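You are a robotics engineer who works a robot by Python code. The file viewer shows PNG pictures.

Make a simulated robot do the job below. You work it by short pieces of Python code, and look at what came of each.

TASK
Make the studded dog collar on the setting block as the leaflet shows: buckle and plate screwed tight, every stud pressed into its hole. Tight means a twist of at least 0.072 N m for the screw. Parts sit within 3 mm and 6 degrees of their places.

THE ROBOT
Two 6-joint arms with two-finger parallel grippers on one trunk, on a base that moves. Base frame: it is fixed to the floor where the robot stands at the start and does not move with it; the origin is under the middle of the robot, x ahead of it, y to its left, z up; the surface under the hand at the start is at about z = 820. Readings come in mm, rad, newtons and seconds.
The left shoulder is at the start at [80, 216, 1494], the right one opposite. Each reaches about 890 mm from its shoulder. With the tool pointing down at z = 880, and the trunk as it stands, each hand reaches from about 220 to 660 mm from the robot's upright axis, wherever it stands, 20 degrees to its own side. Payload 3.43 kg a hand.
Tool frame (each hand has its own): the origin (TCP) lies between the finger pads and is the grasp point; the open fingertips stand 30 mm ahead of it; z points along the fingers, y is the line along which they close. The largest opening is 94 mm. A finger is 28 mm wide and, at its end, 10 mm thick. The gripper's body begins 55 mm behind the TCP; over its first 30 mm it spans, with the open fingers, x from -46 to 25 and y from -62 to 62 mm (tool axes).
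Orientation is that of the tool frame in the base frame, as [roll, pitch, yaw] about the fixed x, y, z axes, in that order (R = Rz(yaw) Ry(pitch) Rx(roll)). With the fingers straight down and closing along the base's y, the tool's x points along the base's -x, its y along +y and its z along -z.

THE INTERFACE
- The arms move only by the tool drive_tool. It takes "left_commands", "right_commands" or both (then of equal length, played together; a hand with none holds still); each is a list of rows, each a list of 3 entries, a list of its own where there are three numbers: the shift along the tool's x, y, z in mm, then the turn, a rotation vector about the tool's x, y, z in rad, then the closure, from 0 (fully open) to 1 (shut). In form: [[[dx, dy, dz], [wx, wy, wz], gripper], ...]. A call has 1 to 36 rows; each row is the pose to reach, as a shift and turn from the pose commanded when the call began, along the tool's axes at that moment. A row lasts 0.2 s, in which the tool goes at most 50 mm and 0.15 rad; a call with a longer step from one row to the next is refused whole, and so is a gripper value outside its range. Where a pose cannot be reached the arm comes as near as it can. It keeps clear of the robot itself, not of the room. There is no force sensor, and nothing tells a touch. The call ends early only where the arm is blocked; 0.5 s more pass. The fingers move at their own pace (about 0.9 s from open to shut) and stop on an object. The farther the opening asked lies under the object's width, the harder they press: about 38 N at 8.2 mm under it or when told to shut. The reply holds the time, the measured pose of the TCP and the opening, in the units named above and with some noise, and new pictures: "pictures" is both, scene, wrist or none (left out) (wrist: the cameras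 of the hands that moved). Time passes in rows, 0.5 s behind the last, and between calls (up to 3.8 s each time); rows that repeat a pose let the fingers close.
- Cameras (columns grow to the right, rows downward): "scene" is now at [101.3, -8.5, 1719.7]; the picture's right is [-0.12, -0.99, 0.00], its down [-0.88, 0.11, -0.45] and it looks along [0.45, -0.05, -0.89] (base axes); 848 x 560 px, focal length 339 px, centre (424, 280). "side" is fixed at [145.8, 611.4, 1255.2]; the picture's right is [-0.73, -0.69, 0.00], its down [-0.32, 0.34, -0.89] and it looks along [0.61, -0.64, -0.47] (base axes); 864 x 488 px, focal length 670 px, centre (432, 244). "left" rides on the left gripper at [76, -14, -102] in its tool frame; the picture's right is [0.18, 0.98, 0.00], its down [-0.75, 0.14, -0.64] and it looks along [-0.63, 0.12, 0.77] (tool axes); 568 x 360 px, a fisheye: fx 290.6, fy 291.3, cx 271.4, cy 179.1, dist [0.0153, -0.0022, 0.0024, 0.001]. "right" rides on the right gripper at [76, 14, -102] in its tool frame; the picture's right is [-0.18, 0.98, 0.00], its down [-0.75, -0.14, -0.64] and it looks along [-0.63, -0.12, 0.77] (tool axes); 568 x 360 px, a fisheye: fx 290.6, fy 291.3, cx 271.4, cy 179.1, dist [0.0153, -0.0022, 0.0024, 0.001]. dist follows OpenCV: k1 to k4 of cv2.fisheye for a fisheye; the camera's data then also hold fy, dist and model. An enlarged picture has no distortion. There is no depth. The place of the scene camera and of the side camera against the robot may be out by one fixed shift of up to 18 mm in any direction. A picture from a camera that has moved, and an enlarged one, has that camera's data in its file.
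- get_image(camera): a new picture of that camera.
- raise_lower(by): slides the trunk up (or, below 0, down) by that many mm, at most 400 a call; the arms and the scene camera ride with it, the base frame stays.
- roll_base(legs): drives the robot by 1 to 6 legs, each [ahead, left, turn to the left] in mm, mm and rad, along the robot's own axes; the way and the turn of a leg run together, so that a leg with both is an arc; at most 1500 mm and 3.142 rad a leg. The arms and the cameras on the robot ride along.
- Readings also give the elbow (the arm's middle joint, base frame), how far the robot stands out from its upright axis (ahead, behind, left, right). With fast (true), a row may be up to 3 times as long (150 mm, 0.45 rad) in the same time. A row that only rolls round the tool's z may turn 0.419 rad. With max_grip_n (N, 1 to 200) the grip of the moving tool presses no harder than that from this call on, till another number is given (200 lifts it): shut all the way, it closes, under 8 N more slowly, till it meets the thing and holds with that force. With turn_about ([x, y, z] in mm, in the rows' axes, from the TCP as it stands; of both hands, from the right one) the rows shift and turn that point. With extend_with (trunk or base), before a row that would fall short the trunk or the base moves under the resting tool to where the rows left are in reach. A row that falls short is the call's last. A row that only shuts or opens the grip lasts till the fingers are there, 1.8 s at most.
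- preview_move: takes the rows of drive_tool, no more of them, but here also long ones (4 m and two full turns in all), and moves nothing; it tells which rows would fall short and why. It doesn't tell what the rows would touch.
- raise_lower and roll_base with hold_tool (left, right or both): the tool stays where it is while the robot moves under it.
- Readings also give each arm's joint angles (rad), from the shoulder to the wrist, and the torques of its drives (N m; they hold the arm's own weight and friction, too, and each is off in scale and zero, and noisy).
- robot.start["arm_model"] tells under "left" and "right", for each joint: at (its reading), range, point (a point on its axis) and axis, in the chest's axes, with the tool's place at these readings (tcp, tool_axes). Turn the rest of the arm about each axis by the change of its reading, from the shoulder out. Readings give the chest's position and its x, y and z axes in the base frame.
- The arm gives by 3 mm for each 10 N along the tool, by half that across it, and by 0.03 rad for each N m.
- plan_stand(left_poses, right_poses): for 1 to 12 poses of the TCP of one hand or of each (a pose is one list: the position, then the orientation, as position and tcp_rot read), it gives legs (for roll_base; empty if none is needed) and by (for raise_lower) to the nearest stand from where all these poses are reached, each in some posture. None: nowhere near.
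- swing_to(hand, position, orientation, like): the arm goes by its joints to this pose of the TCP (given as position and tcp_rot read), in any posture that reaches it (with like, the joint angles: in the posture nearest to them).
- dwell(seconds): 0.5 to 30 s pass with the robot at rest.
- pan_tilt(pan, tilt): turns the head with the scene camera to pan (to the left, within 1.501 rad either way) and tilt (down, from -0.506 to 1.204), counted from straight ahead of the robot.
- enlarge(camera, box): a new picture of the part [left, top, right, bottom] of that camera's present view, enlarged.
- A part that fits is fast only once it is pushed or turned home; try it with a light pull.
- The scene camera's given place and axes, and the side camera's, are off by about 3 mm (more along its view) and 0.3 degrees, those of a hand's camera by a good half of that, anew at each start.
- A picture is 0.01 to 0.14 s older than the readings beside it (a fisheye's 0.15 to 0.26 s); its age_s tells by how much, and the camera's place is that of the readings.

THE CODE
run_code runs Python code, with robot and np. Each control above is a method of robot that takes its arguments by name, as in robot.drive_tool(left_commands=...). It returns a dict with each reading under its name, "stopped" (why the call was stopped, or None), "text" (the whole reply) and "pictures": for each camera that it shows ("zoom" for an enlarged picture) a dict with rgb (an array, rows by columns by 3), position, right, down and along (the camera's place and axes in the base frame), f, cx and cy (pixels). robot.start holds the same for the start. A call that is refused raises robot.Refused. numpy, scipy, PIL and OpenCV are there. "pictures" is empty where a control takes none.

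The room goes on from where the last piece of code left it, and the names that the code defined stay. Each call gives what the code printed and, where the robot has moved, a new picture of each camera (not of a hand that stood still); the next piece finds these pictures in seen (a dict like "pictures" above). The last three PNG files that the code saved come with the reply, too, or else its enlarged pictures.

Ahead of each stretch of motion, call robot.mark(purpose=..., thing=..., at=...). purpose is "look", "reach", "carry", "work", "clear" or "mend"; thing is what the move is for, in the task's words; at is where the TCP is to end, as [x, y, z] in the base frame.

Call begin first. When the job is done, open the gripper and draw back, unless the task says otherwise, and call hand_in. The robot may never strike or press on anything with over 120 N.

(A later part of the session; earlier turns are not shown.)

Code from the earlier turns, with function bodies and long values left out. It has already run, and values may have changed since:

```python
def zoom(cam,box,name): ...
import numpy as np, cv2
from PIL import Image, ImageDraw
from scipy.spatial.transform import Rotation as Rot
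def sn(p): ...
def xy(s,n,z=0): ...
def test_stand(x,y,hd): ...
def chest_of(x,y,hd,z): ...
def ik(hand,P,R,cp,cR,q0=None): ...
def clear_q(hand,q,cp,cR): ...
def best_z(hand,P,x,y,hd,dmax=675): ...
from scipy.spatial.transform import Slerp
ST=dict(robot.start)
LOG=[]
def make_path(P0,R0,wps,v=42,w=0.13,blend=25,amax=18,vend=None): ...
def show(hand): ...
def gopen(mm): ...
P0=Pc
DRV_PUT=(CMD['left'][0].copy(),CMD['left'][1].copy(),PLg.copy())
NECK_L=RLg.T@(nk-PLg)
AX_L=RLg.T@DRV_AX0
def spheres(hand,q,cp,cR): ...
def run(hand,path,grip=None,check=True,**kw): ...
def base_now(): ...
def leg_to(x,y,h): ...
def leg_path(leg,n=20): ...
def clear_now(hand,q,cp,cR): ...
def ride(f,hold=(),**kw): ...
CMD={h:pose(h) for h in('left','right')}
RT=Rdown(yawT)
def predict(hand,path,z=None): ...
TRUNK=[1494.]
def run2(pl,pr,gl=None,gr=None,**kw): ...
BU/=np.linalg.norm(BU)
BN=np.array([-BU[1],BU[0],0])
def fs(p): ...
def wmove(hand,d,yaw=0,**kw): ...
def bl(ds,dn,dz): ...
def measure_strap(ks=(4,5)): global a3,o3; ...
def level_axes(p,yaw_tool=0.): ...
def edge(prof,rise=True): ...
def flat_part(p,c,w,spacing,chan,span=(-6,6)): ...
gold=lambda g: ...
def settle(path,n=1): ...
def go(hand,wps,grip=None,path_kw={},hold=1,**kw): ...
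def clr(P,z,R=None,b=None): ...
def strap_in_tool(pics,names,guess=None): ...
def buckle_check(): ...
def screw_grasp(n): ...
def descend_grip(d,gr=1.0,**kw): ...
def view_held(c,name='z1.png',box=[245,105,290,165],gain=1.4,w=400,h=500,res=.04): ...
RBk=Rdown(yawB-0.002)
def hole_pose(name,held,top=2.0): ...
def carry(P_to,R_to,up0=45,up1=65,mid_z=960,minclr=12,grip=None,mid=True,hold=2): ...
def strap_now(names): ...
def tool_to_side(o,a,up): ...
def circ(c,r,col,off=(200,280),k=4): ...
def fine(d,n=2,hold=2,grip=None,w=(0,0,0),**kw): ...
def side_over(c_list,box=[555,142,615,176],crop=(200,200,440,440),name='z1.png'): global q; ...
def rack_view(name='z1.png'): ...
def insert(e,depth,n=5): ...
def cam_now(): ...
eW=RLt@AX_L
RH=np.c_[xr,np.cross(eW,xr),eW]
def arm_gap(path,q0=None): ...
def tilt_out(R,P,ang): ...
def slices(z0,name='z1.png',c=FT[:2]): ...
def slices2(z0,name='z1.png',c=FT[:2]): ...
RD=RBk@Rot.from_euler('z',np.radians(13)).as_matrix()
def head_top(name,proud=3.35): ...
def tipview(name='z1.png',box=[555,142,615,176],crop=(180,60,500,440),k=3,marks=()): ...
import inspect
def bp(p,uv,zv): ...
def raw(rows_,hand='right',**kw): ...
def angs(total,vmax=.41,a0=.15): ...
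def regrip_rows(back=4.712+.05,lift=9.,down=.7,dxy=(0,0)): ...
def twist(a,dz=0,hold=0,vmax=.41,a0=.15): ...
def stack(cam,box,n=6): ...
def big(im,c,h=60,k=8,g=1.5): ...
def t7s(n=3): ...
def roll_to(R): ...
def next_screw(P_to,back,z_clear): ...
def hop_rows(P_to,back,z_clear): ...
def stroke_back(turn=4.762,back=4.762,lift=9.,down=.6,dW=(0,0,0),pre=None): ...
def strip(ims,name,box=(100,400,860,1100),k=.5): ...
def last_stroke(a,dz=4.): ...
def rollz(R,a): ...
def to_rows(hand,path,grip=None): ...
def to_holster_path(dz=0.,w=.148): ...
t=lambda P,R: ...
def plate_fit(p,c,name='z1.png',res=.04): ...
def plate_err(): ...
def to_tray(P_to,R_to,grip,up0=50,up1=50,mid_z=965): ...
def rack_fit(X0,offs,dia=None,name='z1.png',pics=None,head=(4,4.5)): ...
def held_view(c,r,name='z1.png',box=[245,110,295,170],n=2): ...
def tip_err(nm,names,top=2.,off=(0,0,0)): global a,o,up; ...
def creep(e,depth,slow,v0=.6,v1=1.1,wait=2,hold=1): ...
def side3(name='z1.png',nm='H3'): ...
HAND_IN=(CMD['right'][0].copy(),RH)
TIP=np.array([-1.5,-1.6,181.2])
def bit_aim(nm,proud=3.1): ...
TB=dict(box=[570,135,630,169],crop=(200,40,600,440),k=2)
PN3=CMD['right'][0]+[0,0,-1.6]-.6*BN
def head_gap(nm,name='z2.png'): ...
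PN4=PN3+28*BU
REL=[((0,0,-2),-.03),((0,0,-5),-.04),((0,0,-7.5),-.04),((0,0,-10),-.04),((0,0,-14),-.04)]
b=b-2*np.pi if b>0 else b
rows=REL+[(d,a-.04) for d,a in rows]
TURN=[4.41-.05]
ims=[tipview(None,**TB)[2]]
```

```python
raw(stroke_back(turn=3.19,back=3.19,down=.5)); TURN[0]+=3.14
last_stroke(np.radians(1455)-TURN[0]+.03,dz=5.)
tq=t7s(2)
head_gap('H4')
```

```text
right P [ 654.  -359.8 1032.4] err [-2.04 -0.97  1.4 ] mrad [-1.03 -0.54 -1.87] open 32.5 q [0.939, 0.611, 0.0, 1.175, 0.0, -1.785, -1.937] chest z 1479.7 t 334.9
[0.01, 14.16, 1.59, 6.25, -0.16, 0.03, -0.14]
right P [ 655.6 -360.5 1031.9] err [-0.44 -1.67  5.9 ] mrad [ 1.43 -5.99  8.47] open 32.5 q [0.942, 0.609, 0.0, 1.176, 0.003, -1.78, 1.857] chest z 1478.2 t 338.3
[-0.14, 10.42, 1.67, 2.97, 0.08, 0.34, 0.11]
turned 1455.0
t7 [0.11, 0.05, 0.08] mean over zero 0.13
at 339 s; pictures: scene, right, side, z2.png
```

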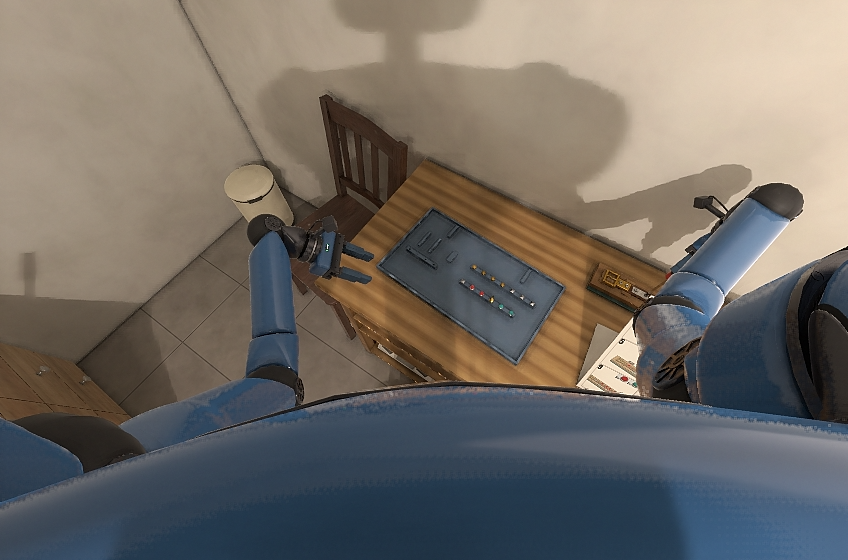

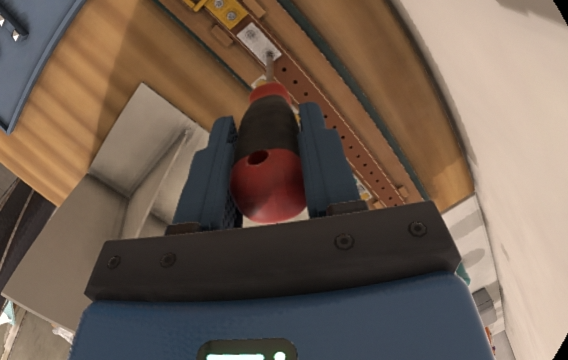

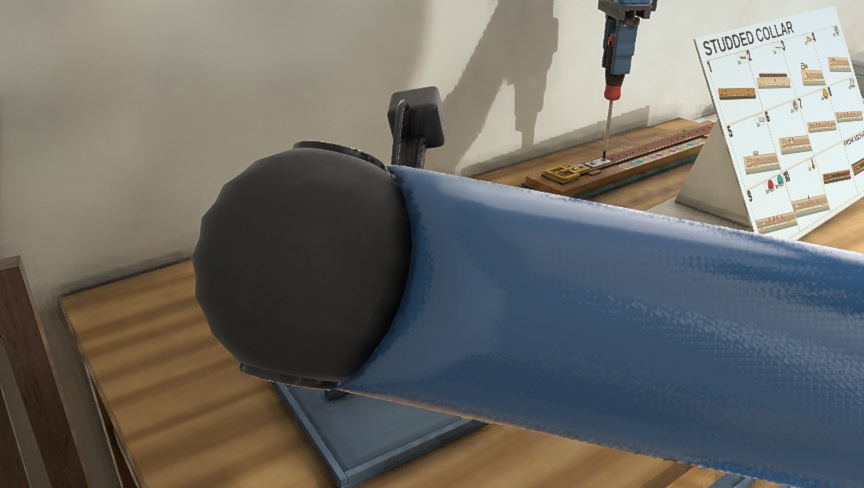

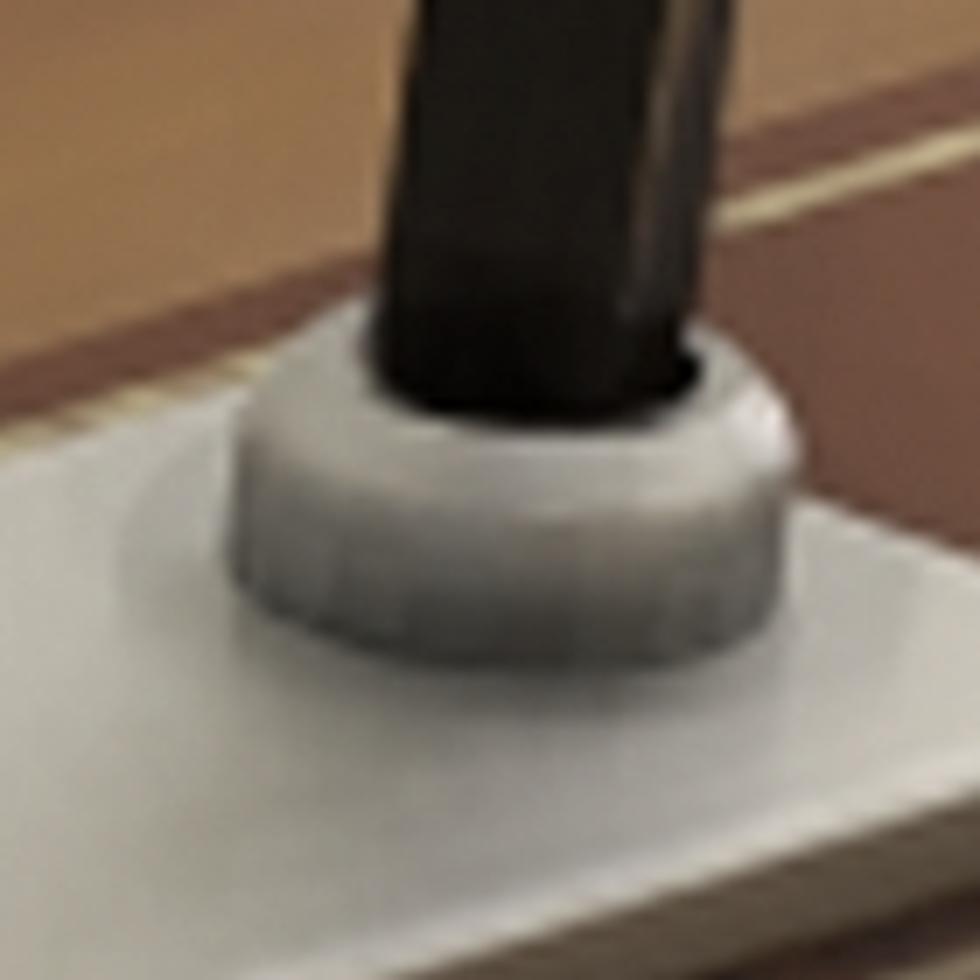

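```python
raw([((0,0,0),.07),((0,0,0),.14),((0,0,0),.14)]+[(d,a+.14) for d,a in REL])
zs,q,ia=tipview('z1.png',box=[555,135,635,180],crop=(0,0,864,488),k=1)
def to_holster_path(dz=0.,w=.148):
    P,R=CMD['right']; a=-roll_to(RD)
    if a<-.7: a+=2*np.pi
    PI=HAND_IN[0]+[0,0,dz]; E=PI+RH@[62,0,-28]; M2=xy(10,650,1068); M3=M2*.45+E*.55+[15,0,0]
    tot=a+.78
    wps=[(P+[0,0,28],rollz(R,-.06*tot)),(M2,tilt_out(rollz(RD,a-.40*tot),M2,.25)),(M3,tilt_out(rollz(RD,a-.73*tot),M3,.5)),(E,RH),(PI,RH)]
    return make_path(P,R,wps,w=w,blend=20,amax=20,vend=9)
path=to_holster_path(); pr,qq=predict('right',path); g=arm_gap(path)
print(len(path),min(c_[0] for c_ in pr),[round((P_+R_@TIP)[2]) for P_,R_ in path],[x[0] for x in g])
print(robot.preview_move(right_commands=to_rows('right',path[:36]))['text'])
```

```text
right P [ 654.5 -361.  1037.3] err [-1.54 -2.17 -2.7 ] mrad [-2.71 -5.28  1.48] open 32.5 q [0.941, 0.606, 0.0, 1.208, 0.002, -1.808, 1.965] chest z 1479.2 t 341.2
[0.63, 18.73, 1.68, 8.04, -0.04, -0.15, -0.05]
35 70 [864, 877, 887, 887, 887, 887, 888, 888, 889, 890, 891, 892, 892, 893, 894, 894, 895, 896, 897, 897, 898, 898, 898, 897, 897, 897, 897, 897, 897, 898, 899, 904, 908, 911, 912] [362, 362, 361, 358, 355, 352, 349, 347, 345, 342, 340, 339, 337, 335, 324, 309, 296, 278, 254, 232, 210, 190, 172, 159, 146, 134, 114, 90, 67, 44, 22, -6, -28, -37, -33]
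every row is in reach
at 341 s; pictures: scene, right, side, z1.png
```

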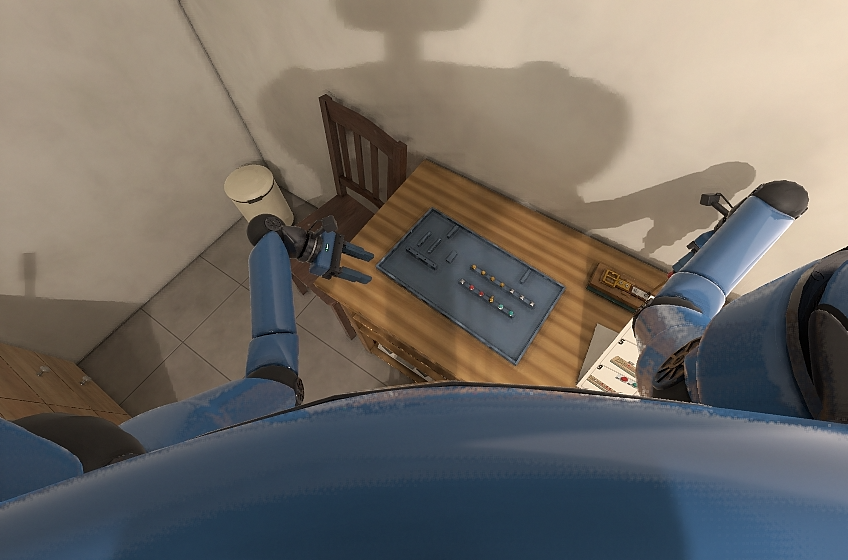

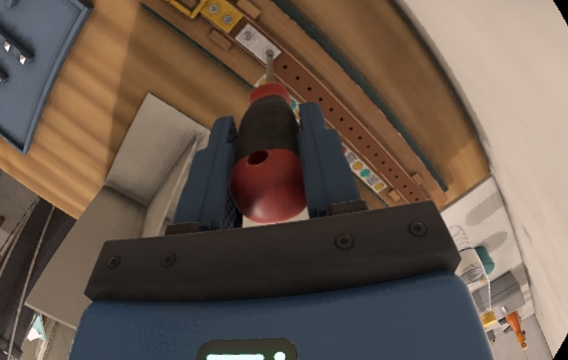

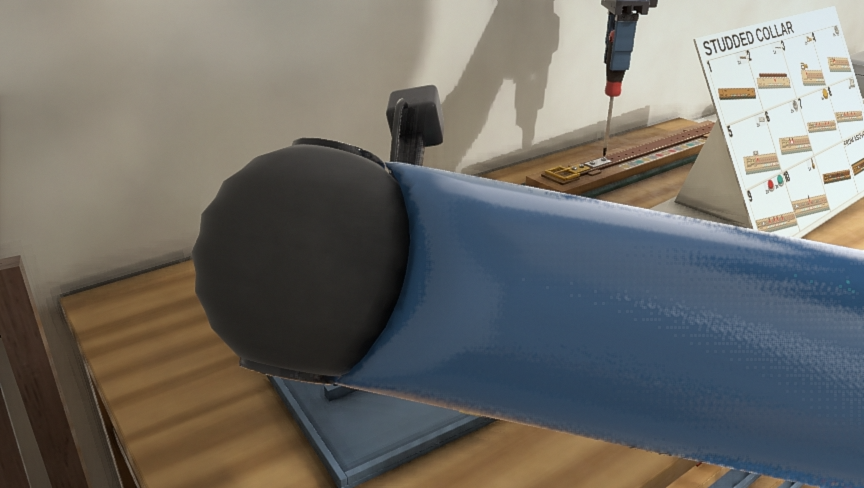

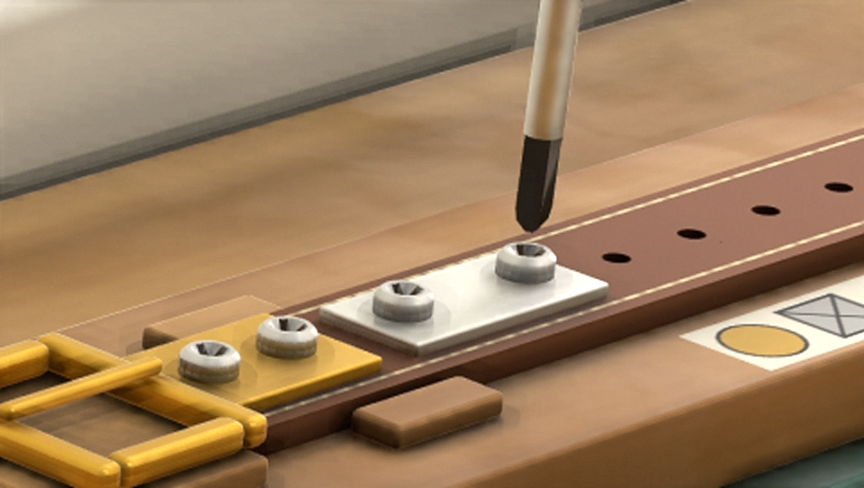

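```python
robot.mark(purpose="carry",thing="screwdriver",at=[float(x) for x in HAND_IN[0]])
run('right',path); show('right')
pl=robot.get_image(camera='left')['pictures']['left']; Image.fromarray(pl['rgb']).save('z1.png')
print(DRV_PUT)
for l in LOG[:16]: print(l['time'],l['left_position'],l['left_tcp_rot'],l['left_opening'],l['left_joint angles'],l['chest position'][2],l['robot x, y, heading'])
```

```text
right P [ 377.2  297.1 1055.2] err [ 0.23  0.7  -4.83] mrad [ 0.7  -2.76 -1.69] open 32.5 q [-0.349, 0.215, 0.0, 1.759, 0.531, -1.648, -0.96] chest z 1479.2 t 348.6
(array([468.09, 242.1 , 861.4 ]), array([[-0.25, -0.97, -0.  ],
       [-0.97,  0.25,  0.  ],
       [-0.  ,  0.  , -1.  ]]), array([466.8, 242.2, 861.2]))
3.0 [468.1, 241.9, 915.6] [3.14, -0.003, -1.823] 49.9 [0.07, 0.091, 0.0, 1.552, 0.003, -1.642, 1.25] 1494.0 [0.1, 0.2, -0.003]
5.3 [466.8, 242.2, 861.2] [3.14, -0.001, -1.825] 26.5 [0.072, 0.105, 0.0, 1.36, 0.002, -1.464, 1.246] 1494.0 [0.1, 0.2, -0.003]
7.6 [486.7, 150.4, 985.2] [3.085, -0.824, -2.006] 26.5 [0.138, 0.375, 0.0, 1.169, 0.703, -2.012, 1.127] 1494.0 [0.1, 0.2, -0.003]
9.6 [319.5, 385.8, 985.4] [3.083, -0.821, -1.486] 26.5 [0.136, 0.374, 0.0, 1.173, 0.702, -2.011, 1.129] 1492.3 [-26.4, 11.0, 0.517]
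11.9 [356.3, 345.7, 1032.6] [-3.141, -0.911, -1.186] 26.5 [0.096, 0.234, 0.0, 1.48, 0.925, -1.84, 1.545] 1493.4 [-26.5, 11.1, 0.515]
13.3 [355.9, 344.4, 958.9] [3.141, -0.913, -1.186] 26.5 [0.096, 0.234, 0.0, 1.484, 0.925, -1.841, 1.548] 1417.4 [-26.5, 11.1, 0.515]
15.5 [355.8, 344.5, 958.5] [-3.141, -0.911, -1.186] 26.5 [0.096, 0.234, 0.0, 1.484, 0.925, -1.841, 1.548] 1417.4 [-26.5, 11.1, 0.515]
16.6 [355.3, 346.0, 987.2] [3.141, -0.911, -1.185] 26.5 [0.096, 0.234, 0.0, 1.482, 0.925, -1.84, 1.548] 1448.8 [-26.6, 11.1, 0.515]
20.8 [355.0, 345.5, 987.7] [-3.141, -0.911, -1.186] 26.5 [0.096, 0.234, 0.0, 1.484, 0.925, -1.841, 1.548] 1447.0 [-26.5, 11.1, 0.515]
21.7 [355.2, 345.7, 987.6] [-3.141, -0.911, -1.186] 26.5 [0.096, 0.234, 0.0, 1.484, 0.925, -1.841, 1.548] 1447.0 [-26.5, 11.1, 0.515]
22.7 [354.9, 345.9, 987.6] [-3.141, -0.911, -1.186] 26.5 [0.096, 0.234, 0.0, 1.482, 0.925, -1.841, 1.548] 1447.8 [-26.5, 11.1, 0.515]
23.3 [355.0, 346.1, 987.6] [-3.141, -0.911, -1.185] 26.5 [0.096, 0.234, 0.0, 1.484, 0.925, -1.841, 1.548] 1447.7 [-26.5, 11.1, 0.517]
24.7 [355.2, 345.6, 987.7] [-3.141, -0.911, -1.186] 26.5 [0.096, 0.234, 0.0, 1.484, 0.925, -1.841, 1.548] 1447.7 [-26.5, 11.1, 0.515]
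26.2 [355.0, 345.6, 987.7] [-3.141, -0.911, -1.186] 26.5 [0.096, 0.234, 0.0, 1.484, 0.925, -1.841, 1.548] 1447.7 [-26.5, 11.1, 0.517]
30.3 [355.3, 345.7, 987.6] [-3.141, -0.911, -1.185] 26.5 [0.096, 0.234, 0.0, 1.484, 0.925, -1.841, 1.548] 1447.7 [-26.5, 11.1, 0.515]
31.4 [354.0, 344.1, 988.2] [-3.139, -0.911, -1.188] 26.5 [0.096, 0.234, 0.0, 1.482, 0.925, -1.84, 1.546] 1448.1 [-26.5, 11.1, 0.515]
at 349 s; pictures: scene, right, side, z1.png
```

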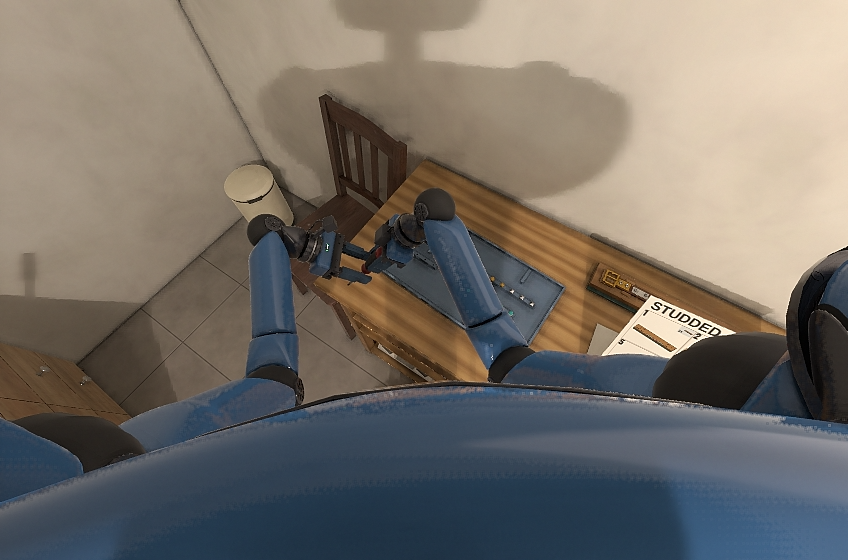

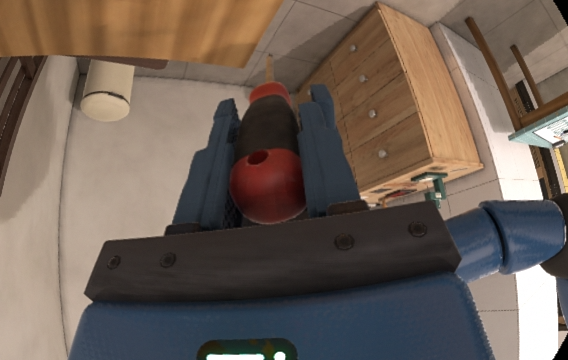

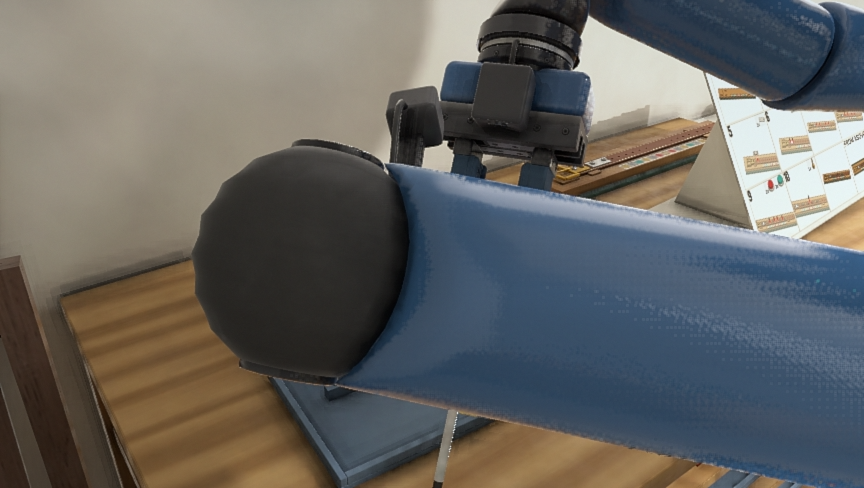

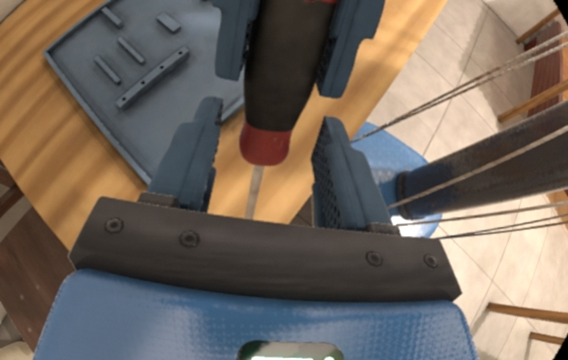

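```python
robot.mark(purpose="reach",thing="screwdriver",at=[float(x) for x in CMD['left'][0]])
run('left',[CMD['left']],1.0); show('left'); assert 24<ST['left_opening']<29
STUD={n:P0[n] for n in P0 if n[0] in 'gprt'}; print({k:v.round(1) for k,v in STUD.items()})
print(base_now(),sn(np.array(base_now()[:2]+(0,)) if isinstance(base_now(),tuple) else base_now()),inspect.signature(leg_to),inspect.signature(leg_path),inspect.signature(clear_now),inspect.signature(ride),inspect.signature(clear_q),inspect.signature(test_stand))
def hole_tcp(k): return np.array([652.8,-379.6,847.6])+18*k*BU-RBk@np.array([-2.3,-1,32.])
def table(s,n,hd):
    x,y,_=xy(s,n,0); b=(x,y,np.radians(hd)); out=[]
    print('stand',s,n,hd,'picks',{nm:(lambda z:None if z is None else round(z))(best_z('right',np.r_[STUD[nm][:2],869],*b,676)[0]) for nm in STUD})
    for k in range(13):
        P=hole_tcp(k); zh=best_z('right',P-[0,0,8],*b,680)[0]
        if zh is None: out.append((k,None)); continue
        cl=[clr(P,z,RBk,b)[0] for z in (zh,zh-10,zh-20)]; out.append((k,round(zh),cl))
    print('   ',out)
for s_ in (200,250,300): table(s_,-45,60)
table(200,-50,45)
```

```text
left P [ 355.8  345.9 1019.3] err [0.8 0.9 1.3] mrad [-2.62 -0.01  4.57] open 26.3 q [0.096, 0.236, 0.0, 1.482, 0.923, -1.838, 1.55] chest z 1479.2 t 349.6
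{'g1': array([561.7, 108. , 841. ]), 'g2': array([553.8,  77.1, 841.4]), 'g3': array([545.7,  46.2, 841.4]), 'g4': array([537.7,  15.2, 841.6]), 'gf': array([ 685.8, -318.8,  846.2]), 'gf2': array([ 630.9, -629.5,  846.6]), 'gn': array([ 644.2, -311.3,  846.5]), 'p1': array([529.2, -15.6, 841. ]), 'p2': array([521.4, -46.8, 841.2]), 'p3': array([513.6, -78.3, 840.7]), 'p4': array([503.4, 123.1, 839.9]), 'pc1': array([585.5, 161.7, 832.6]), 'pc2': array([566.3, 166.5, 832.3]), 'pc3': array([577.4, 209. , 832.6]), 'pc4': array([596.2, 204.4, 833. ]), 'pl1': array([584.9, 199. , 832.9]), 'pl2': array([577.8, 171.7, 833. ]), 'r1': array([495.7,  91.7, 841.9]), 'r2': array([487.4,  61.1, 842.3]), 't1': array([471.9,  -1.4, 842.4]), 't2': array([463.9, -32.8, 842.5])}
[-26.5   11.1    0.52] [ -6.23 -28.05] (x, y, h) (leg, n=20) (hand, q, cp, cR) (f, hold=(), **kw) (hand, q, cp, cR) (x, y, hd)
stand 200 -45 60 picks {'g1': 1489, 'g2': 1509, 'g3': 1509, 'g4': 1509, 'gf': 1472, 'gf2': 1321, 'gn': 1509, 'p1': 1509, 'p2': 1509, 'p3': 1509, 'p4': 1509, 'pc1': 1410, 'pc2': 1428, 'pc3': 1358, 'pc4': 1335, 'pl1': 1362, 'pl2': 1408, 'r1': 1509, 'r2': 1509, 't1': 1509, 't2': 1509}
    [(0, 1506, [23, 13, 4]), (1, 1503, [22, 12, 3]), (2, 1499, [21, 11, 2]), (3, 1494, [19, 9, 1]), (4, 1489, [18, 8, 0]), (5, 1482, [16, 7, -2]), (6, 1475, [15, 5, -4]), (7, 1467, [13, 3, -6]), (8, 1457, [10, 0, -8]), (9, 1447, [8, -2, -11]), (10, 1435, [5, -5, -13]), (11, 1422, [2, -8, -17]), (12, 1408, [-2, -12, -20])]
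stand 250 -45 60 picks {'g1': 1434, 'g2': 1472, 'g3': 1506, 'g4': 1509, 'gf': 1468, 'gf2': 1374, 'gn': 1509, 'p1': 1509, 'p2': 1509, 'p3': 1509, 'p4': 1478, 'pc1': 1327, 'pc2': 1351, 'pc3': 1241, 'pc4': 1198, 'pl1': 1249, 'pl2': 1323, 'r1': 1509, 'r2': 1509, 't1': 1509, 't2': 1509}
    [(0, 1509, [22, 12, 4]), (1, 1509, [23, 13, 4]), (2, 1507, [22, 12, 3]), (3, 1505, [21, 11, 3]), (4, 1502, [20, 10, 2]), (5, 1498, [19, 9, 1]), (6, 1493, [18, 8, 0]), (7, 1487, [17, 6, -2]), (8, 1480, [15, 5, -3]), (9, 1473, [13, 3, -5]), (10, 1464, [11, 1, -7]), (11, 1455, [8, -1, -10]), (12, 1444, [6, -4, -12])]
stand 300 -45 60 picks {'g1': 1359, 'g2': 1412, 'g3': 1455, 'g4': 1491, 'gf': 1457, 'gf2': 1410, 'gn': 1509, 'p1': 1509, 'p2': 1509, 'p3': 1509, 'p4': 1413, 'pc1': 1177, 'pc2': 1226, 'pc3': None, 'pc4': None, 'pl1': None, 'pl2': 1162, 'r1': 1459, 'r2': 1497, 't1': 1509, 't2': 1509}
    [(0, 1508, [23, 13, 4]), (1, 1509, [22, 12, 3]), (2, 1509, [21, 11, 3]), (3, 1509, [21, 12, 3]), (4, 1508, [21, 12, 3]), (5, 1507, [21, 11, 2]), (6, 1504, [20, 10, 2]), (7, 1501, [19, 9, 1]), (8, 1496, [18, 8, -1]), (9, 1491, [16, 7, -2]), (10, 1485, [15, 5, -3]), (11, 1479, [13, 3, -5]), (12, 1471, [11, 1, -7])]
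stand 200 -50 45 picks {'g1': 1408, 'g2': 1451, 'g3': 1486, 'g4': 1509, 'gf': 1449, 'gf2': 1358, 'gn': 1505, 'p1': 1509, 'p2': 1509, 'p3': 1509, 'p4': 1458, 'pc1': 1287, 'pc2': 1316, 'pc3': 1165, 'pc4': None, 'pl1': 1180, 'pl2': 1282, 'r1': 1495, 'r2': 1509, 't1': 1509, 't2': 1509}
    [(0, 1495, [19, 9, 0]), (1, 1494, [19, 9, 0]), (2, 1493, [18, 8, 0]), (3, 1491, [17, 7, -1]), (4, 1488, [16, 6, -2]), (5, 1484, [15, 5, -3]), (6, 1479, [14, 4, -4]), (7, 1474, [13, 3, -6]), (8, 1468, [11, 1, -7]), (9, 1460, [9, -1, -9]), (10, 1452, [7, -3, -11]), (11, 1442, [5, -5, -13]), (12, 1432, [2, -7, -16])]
at 350 s; pictures: scene, left, side
```

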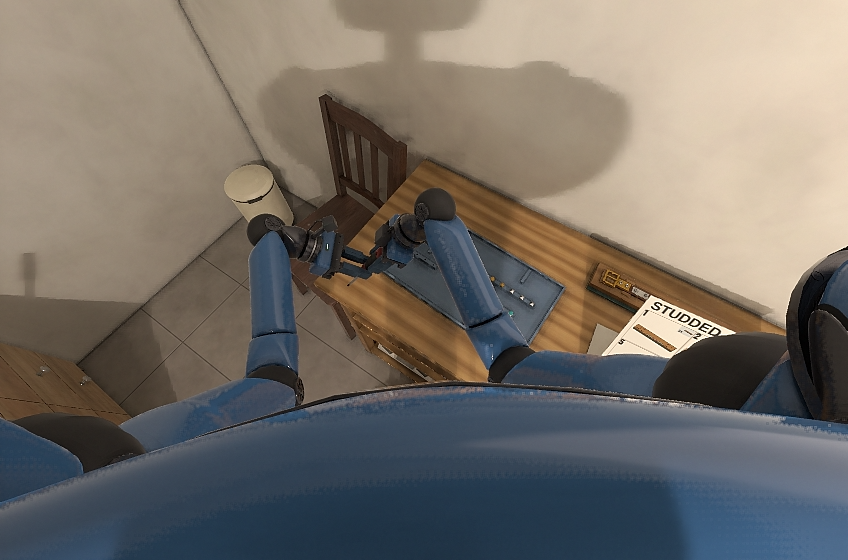

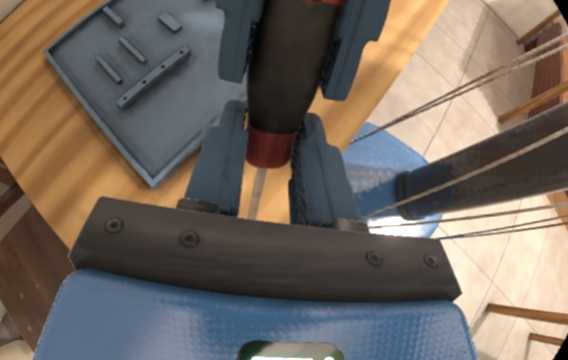

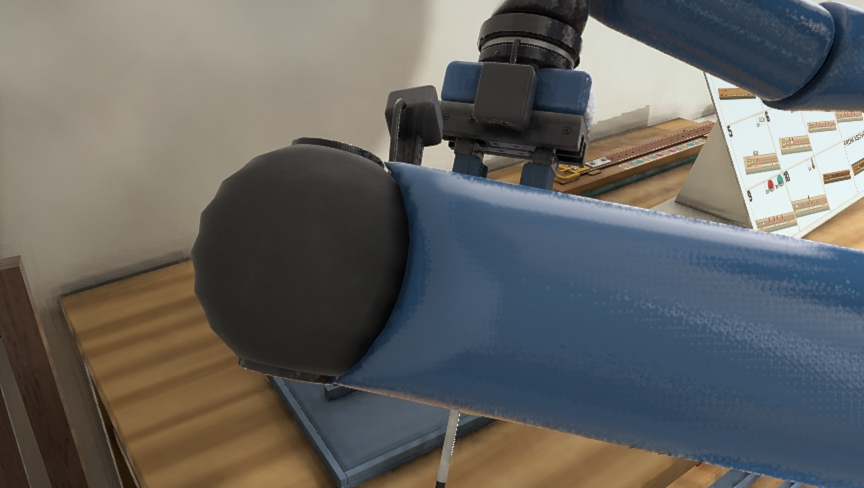

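```python
def cl_at(P,z,b,R=RBk):
    cp,cR=chest_of(*b,z); q=np.array([.3,.7,0,.6,0,-1.3,-1.2]); q,e=ik('right',P,R,cp,cR,q); return round(clear_q('right',q,cp,cR)),round(float(q[3]),2),round(float(e),1),q
for s_,n_ in((260,-45),(290,-45),(290,-30),(320,-45)):
    x,y,_=xy(s_,n_,0); b=(x,y,np.radians(60))
    for k in (0,6,9,12):
        P=hole_tcp(k); zh=best_z('right',P-[0,0,8],*b,680)[0]
        print(s_,n_,'K',k,round(zh),[cl_at(P+[0,0,u],zh,b)[:2] for u in(-8,0,10,20,30,45,60,90)],cl_at(P,zh,b)[3].round(2))
print(ST['stands out'],robot.start['stands out'] if 'stands out' in robot.start else None)
print(robot.start['arm_model']['right'])
```

```text
260 -45 K 0 1509 [(25, 0.45), (22, 0.55), (22, 0.65), (23, 0.73), (25, 0.79), (30, 0.88), (35, 0.95), (48, 1.08)] [ 1.23  0.63  0.    0.55 -0.   -1.19 -1.58]
260 -45 K 6 1495 [(21, 0.43), (18, 0.54), (18, 0.64), (19, 0.71), (22, 0.78), (26, 0.86), (32, 0.94), (44, 1.06)] [ 1.43  0.66  0.    0.54 -0.   -1.2  -1.78]
260 -45 K 9 1477 [(17, 0.43), (14, 0.54), (13, 0.63), (15, 0.7), (17, 0.77), (22, 0.85), (28, 0.92), (40, 1.04)] [ 1.53  0.7   0.    0.54 -0.   -1.24 -1.88]
260 -45 K 12 1450 [(10, 0.43), (7, 0.53), (7, 0.62), (9, 0.69), (11, 0.75), (16, 0.83), (21, 0.9), (33, 1.01)] [ 1.62  0.75  0.    0.53 -0.   -1.28 -1.97]
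290 -45 K 0 1509 [(26, 0.44), (23, 0.54), (22, 0.64), (23, 0.72), (26, 0.79), (30, 0.88), (35, 0.95), (48, 1.08)] [ 1.17  0.64  0.    0.54 -0.   -1.18 -1.52]
290 -45 K 6 1502 [(22, 0.43), (19, 0.54), (19, 0.64), (21, 0.72), (23, 0.78), (28, 0.87), (33, 0.94), (46, 1.07)] [ 1.38  0.65  0.    0.54 -0.   -1.19 -1.72]
290 -45 K 9 1488 [(18, 0.43), (16, 0.54), (16, 0.63), (17, 0.71), (20, 0.77), (24, 0.86), (30, 0.93), (43, 1.05)] [ 1.48  0.68  0.    0.54 -0.   -1.22 -1.82]
290 -45 K 12 1466 [(13, 0.43), (10, 0.53), (10, 0.62), (12, 0.7), (14, 0.76), (19, 0.84), (25, 0.91), (37, 1.03)] [ 1.57  0.72  0.    0.53 -0.   -1.25 -1.92]
290 -30 K 0 1509 [(10, 0.65), (11, 0.71), (12, 0.78), (15, 0.85), (18, 0.9), (23, 0.98), (29, 1.04), (42, 1.16)] [ 1.17  0.54  0.    0.71 -0.   -1.26 -1.52]
290 -30 K 6 1509 [(14, 0.58), (14, 0.65), (15, 0.73), (17, 0.8), (20, 0.86), (25, 0.94), (31, 1.01), (44, 1.13)] [ 1.38  0.58  0.    0.65 -0.   -1.23 -1.73]
290 -30 K 9 1507 [(24, 0.43), (21, 0.54), (20, 0.64), (22, 0.72), (24, 0.79), (29, 0.87), (34, 0.95), (47, 1.07)] [ 1.48  0.64  0.    0.54 -0.   -1.18 -1.83]
290 -30 K 12 1486 [(18, 0.43), (16, 0.54), (15, 0.63), (17, 0.71), (19, 0.77), (24, 0.86), (29, 0.93), (42, 1.05)] [ 1.58  0.68  0.    0.54 -0.   -1.22 -1.93]
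320 -45 K 0 1506 [(25, 0.43), (22, 0.54), (22, 0.64), (23, 0.72), (25, 0.79), (29, 0.87), (35, 0.95), (47, 1.07)] [ 1.12  0.64  0.    0.54 -0.   -1.18 -1.46]
320 -45 K 6 1507 [(23, 0.43), (20, 0.54), (20, 0.64), (21, 0.72), (24, 0.79), (29, 0.87), (34, 0.95), (47, 1.07)] [ 1.32  0.64  0.    0.54 -0.   -1.18 -1.67]
320 -45 K 9 1497 [(20, 0.43), (17, 0.54), (17, 0.64), (19, 0.71), (21, 0.78), (26, 0.86), (32, 0.94), (45, 1.06)] [ 1.42  0.66  0.    0.54 -0.   -1.2  -1.77]
320 -45 K 12 1479 [(15, 0.43), (13, 0.54), (13, 0.63), (14, 0.7), (17, 0.77), (22, 0.85), (28, 0.92), (40, 1.04)] [ 1.52  0.7   0.    0.54 -0.   -1.23 -1.87]
[562.0, 397.0, 352.0, 381.0] [653.0, 334.0, 305.0, 418.0]
{'at': [0.30194, 0.37577, 0.0, 1.63153, 0.0, -2.0073, -0.30194], 'range': [[-1.8675, 1.8675], [-1.15192, 2.16421], [0.0, 0.0], [0.03491, 2.56563], [-2.86234, 2.86234], [-2.00713, 2.00713], [-3.00197, 3.00197]], 'point': [[79.6, -215.6, 102.1], [79.6, -215.6, 0.2], [117.7, -227.4, -100.9], [239.6, -265.4, -323.3], [342.4, -297.4, -313.8], [529.2, -355.6, -222.5], [529.3, -355.6, -292.5]], 'axis': [[0.0003, 0.0, -1.0], [-0.2973, -0.9548, 0.0], [0.0, 0.0, 0.0], [-0.2973, -0.9548, 0.0], [0.8651, -0.2694, 0.4231], [-0.2974, -0.9548, 0.0], [0.0003, -0.0001, -1.0]], 'slides': [False, False, False, False, False, False, False], 'tcp': [529.3, -355.6, -427.5], 'tool_axes': [[-1.0, 0.0, -0.0003], [0.0, 1.0, -0.0001], [0.0003, -0.0001, -1.0]]}
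at 350 s; pictures: none, as the robot has not moved
```

```python
b=base_now()
for k in (0,1,2,3,4):
    P=hole_tcp(k); zh=best_z('right',P-[0,0,10],*b,680)[0]
    print('K',k,round(zh),[cl_at(P+[0,0,u],zh,b)[:2] for u in(-14,-8,0,10,20,30,45,60,90)])
print({nm:best_z('right',np.r_[STUD[nm][:2],869],*b,676)[0] for nm in('g1','g2','g3','g4')})
print('left',best_z('left',DRV_PUT[0],*b,676))
PLp=DRV_PUT[0].copy(); RLp=DRV_PUT[1]
PLn,RLn=CMD['left']
Rm=Slerp([0,1],Rot.from_matrix([RLn,RLp]))(.55).as_matrix()
for dz in (0,-10,-20):
    wl=[(PLn*.45+(PLp+[0,0,80])*.55,Rm),(PLp+[0,0,50-dz],RLp),(PLp+[0,0,-dz],RLp)]
    pl_=make_path(PLn,RLn,wl,blend=20,amax=14,vend=6)
    print(dz,len(pl_),robot.preview_move(left_commands=to_rows('left',pl_))['text'])
for P_,R_ in pl_: print(P_.round(),(P_+R_@(NECK_L+102*AX_L)).round(),(P_+R_@(NECK_L-106*AX_L)).round())
```

```text
K 0 1462 [(19, 0.36), (14, 0.46), (11, 0.55), (11, 0.64), (12, 0.71), (15, 0.77), (19, 0.85), (24, 0.92), (36, 1.03)]
K 1 1455 [(16, 0.36), (12, 0.46), (9, 0.55), (9, 0.64), (10, 0.71), (13, 0.77), (17, 0.84), (22, 0.91), (34, 1.02)]
K 2 1446 [(14, 0.36), (9, 0.46), (7, 0.55), (7, 0.63), (8, 0.7), (11, 0.76), (15, 0.84), (20, 0.9), (32, 1.01)]
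K 3 1436 [(11, 0.36), (7, 0.46), (5, 0.55), (5, 0.63), (6, 0.7), (8, 0.75), (13, 0.83), (18, 0.89), (29, 1.0)]
K 4 1425 [(8, 0.36), (4, 0.46), (2, 0.54), (2, 0.62), (3, 0.69), (6, 0.75), (10, 0.82), (15, 0.88), (27, 0.99)]
{'g1': 1509, 'g2': 1509, 'g3': 1509, 'g4': 1509}
left (np.float64(1484.021414156709), np.float64(531.57158919354))
0 15 left hand would fall short: row 7, 8, 9, 10, 11, 12, 13, 14, 15 (row 7: the arm would meet the other arm; short by 6.0 mm and 0.035 rad; no clear posture reaches the last pose from here; it does with the base -71.0 mm ahead and -71.0 to the left and the trunk moved by -150.0; it does with the tool turned by [0.262, -0.454, 0.0] rad about the base axes; with extend_with the robot looks for a place from which the rows are in reach)
-10 15 left hand would fall short: row 7, 8, 9, 10, 11, 12, 13, 14, 15 (row 7: the arm would meet the other arm; short by 6.0 mm and 0.035 rad; no clear posture reaches the last pose from here; it does with the base -71.0 mm ahead and -71.0 to the left and the trunk moved by -150.0; it does with the tool turned by [0.262, -0.454, 0.0] rad about the base axes; with extend_with the robot looks for a place from which the rows are in reach)
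-20 15 left hand would fall short: row 7, 8, 9, 10, 11, 12, 13, 14, 15 (row 7: the arm would meet the other arm; short by 6.0 mm and 0.035 rad; no clear posture reaches the last pose from here; it does with the base -71.0 mm ahead and -71.0 to the left and the trunk moved by -150.0; with extend_with the robot looks for a place from which the rows are in reach)
[ 358.  342. 1016.] [341. 392. 907.] [ 384.  276. 1074.]
[ 365.  336. 1011.] [349. 393. 905.] [ 388.  266. 1066.]
[ 376.  326. 1004.] [363. 393. 904.] [ 395.  250. 1052.]
[388. 315. 996.] [379. 392. 902.] [ 403.  234. 1036.]
[400. 304. 988.] [396. 390. 902.] [ 410.  218. 1019.]
[412. 293. 979.] [413. 387. 903.] [ 416.  204. 1002.]
[424. 282. 970.] [431. 383. 903.] [423. 191. 984.]
[436. 271. 959.] [450. 377. 903.] [429. 180. 964.]
[448. 260. 949.] [468. 370. 903.] [435. 169. 945.]
[458. 251. 940.] [483. 364. 903.] [440. 162. 930.]
[466. 244. 929.] [496. 357. 899.] [445. 156. 913.]
[468. 242. 909.] [499. 356. 881.] [446. 155. 891.]
[468. 242. 894.] [499. 356. 866.] [446. 155. 877.]
[468. 242. 885.] [499. 356. 857.] [446. 155. 867.]
[468. 242. 881.] [499. 356. 853.] [446. 155. 864.]
at 350 s; pictures: scene, side
```

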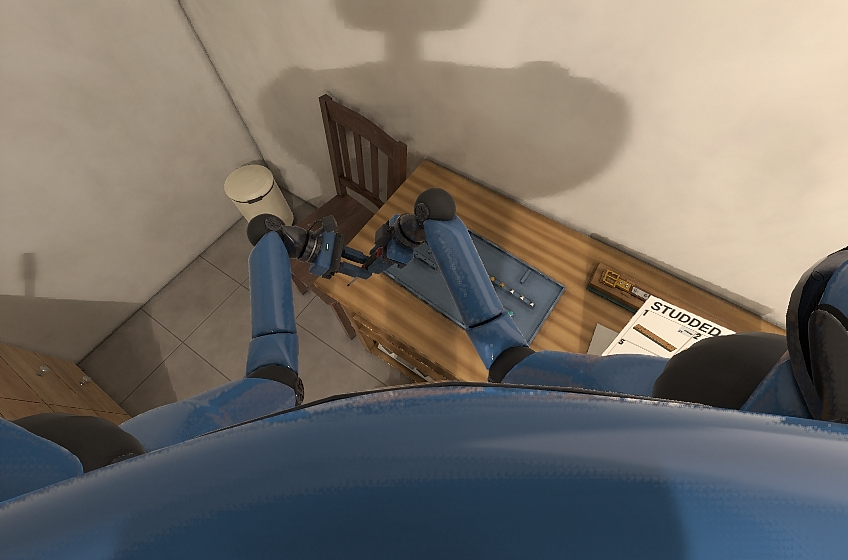

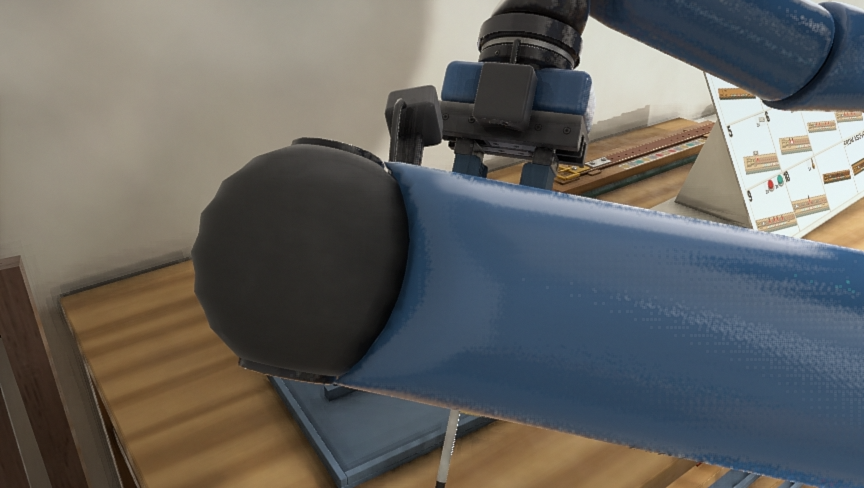

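```python
S2=np.r_[xy(293,-41,0)[:2],np.radians(60)]
def Rz_(a): return Rot.from_euler('z',a).as_matrix()
def from_stand(P,R,bA,bB):
    """pose at stand bB -> the pose at stand bA that rides there"""
    Rr=Rz_(bA[2]-bB[2]); return np.r_[bA[:2],0]+Rr@(np.array(P)-np.r_[bB[:2],0]),Rr@R
b=base_now()
G={nm:np.r_[STUD[nm][:2],838.]-RT@np.array([-2.3,-1.04,32.3]) for nm in ['g1','g2','g3','g4','p1','p2','p3','p4','r1','r2','t1','t2']}
G['ring']=(G['r2']+G['t1'])/2
zp=best_z('right',G['g1'],*S2,678)[0]; print('g1 trunk',zp)
Pst,Rst=from_stand(G['g1']+[0,0,14+1480-zp],RT,b,S2); print(Pst,sn(Pst))
P=CMD['right'][0]
pr_=make_path(*CMD['right'],[(P-72*eW,RH),(P-85*eW+[55,-40,-25],RH),(Pst,Rst)],blend=22,amax=16,vend=10)
wl=[(PLn*.45+(PLp+[0,0,80])*.55,Rm),(PLp+[0,0,45],RLp),(PLp,RLp)]
pl_=make_path(PLn,RLn,wl,blend=20,amax=14,vend=5)
PR=[CMD['right']]+pr_; PLs=[CMD['left']]*8+pl_; n=max(len(PR),len(PLs)); PR+= [PR[-1]]*(n-len(PR))
cpn,cRn=chest_of(*b,TRUNK[0]); ql=np.array(ST['left_joint angles']); qr=np.array(ST['right_joint angles'])
for (Pl,Rl),(Pr,Rr) in zip(PLs,PR):
    ql,el=ik('left',Pl,Rl,cpn,cRn,ql); qr,er=ik('right',Pr,Rr,cpn,cRn,qr); cl_,rl_=spheres('left',ql,cpn,cRn); c_,r_=spheres('right',qr,cpn,cRn)
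    print(Pr.round(),Pl.round(),round((np.linalg.norm(c_[:,None]-cl_,axis=2)-r_[:,None]-rl_).min()),round(el,1),round(er,1),round(clear_q('right',qr,cpn,cRn)),ql[3].round(2),qr[3].round(2))
print(robot.preview_move(left_commands=to_rows('left',PLs),right_commands=to_rows('right',PR))['text'])
```

```text
g1 trunk 1386.5488241504718
[732.07  13.64 977.75] [-143.    718.09]
[ 377.  296. 1060.] [ 355.  345. 1018.] -38 0.0 0.0 277 1.47 1.76
[ 379.  291. 1069.] [ 355.  345. 1018.] -34 0.0 0.0 275 1.47 1.78
[ 385.  277. 1090.] [ 355.  345. 1018.] -23 0.0 0.0 272 1.47 1.85
[ 400.  252. 1115.] [ 355.  345. 1018.] 14 0.0 0.0 265 1.47 1.92
[ 430.  227. 1110.] [ 355.  345. 1018.] 42 0.0 0.0 255 1.47 1.89
[ 461.  204. 1100.] [ 355.  345. 1018.] 75 0.0 0.0 246 1.47 1.84
[ 488.  185. 1088.] [ 355.  345. 1018.] 106 0.0 0.0 240 1.47 1.8
[ 515.  166. 1076.] [ 355.  345. 1018.] 139 0.0 0.0 234 1.47 1.74
[ 542.  147. 1063.] [ 358.  342. 1016.] 167 0.0 0.0 226 1.47 1.68
[ 569.  128. 1051.] [ 365.  336. 1011.] 188 0.0 0.0 218 1.47 1.61
[ 595.  109. 1039.] [ 377.  325. 1003.] 197 0.0 0.0 210 1.45 1.52
[ 622.   91. 1027.] [390. 313. 994.] 207 0.0 0.0 203 1.43 1.41
[ 649.   72. 1015.] [403. 302. 986.] 220 0.0 0.0 197 1.4 1.29
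[ 676.   53. 1003.] [416. 290. 976.] 235 0.0 0.0 193 1.36 1.13
[700.  36. 992.] [429. 278. 960.] 230 0.0 0.0 194 1.28 0.96
[717.  24. 985.] [440. 267. 944.] 225 0.0 0.0 198 1.19 0.8
[728.  17. 980.] [451. 258. 930.] 225 0.0 0.0 204 1.09 0.67
[732.  14. 978.] [460. 250. 918.] 225 0.0 0.0 208 1.0 0.6
[732.  14. 978.] [466. 244. 904.] 216 0.0 0.0 208 0.88 0.6
[732.  14. 978.] [468. 242. 886.] 218 0.0 0.0 208 0.76 0.6
[732.  14. 978.] [468. 242. 873.] 222 0.0 0.0 208 0.67 0.6
[732.  14. 978.] [468. 242. 865.] 225 0.0 0.0 208 0.6 0.6
[732.  14. 978.] [468. 242. 861.] 226 0.0 0.0 208 0.57 0.6
every row is in reach
at 350 s; pictures: scene, side
```

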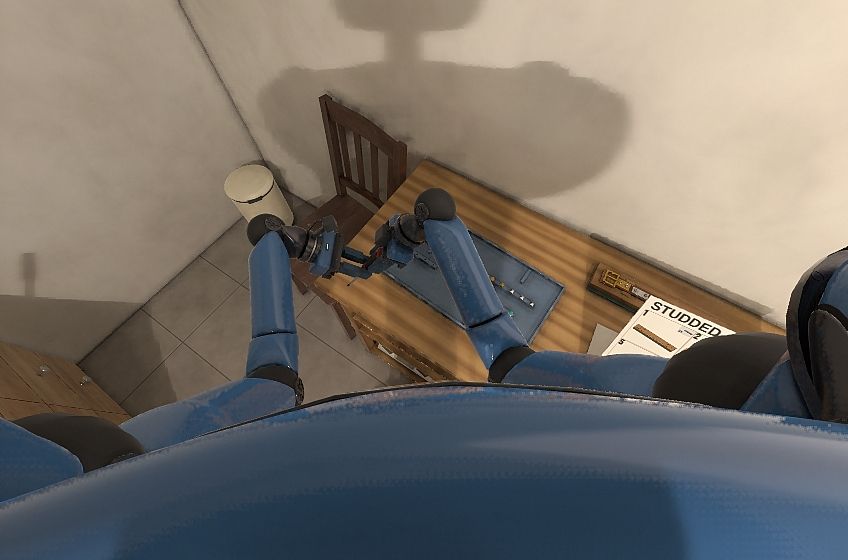

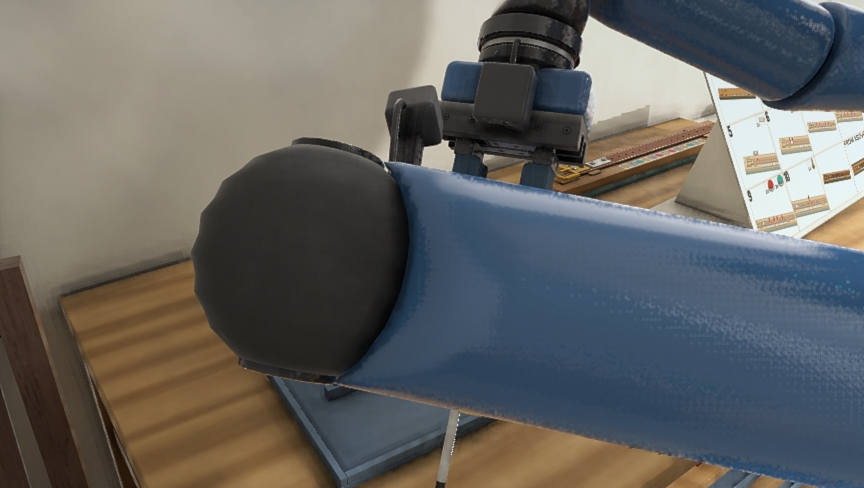

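```python
robot.mark(purpose="carry",thing="screwdriver",at=[float(x) for x in PLp])
run2(PLs+[PLs[-1]],PR+[PR[-1]],gr=[gopen(52)]*6+[gopen(24)]*(len(PR)-5))
show('left'); print(ST['left_joint torques']); show('right')
for l in LOG[:2]: print(l['left_joint torques'])
z=zoom('scene',[360,190,520,300],'z1.png')
```

```text
left P [467.7 242.4 864. ] err [-0.39  0.3   2.6 ] mrad [ 3.46 -2.56 -0.37] open 26.3 q [-0.518, 0.639, 0.0, 0.586, -0.003, -1.223, 1.318] chest z 1479.0 t 355.2
[0.54, 18.12, 0.24, 6.04, 0.18, -0.19, 0.02]
right P [732.   10.4 974.7] err [-0.07 -3.24 -3.05] mrad [-0.29  2.54 -1.57] open 23.5 q [0.276, 0.833, 0.0, 0.59, -0.002, -1.424, -0.541] chest z 1479.0 t 355.2
[0.67, 9.96, 0.62, 6.19, 0.15, -0.03, -0.01]
[1.06, 10.43, 0.52, 5.61, 0.19, -0.07, -0.06]
at 355 s; pictures: scene, right, left, side, z1.png
```

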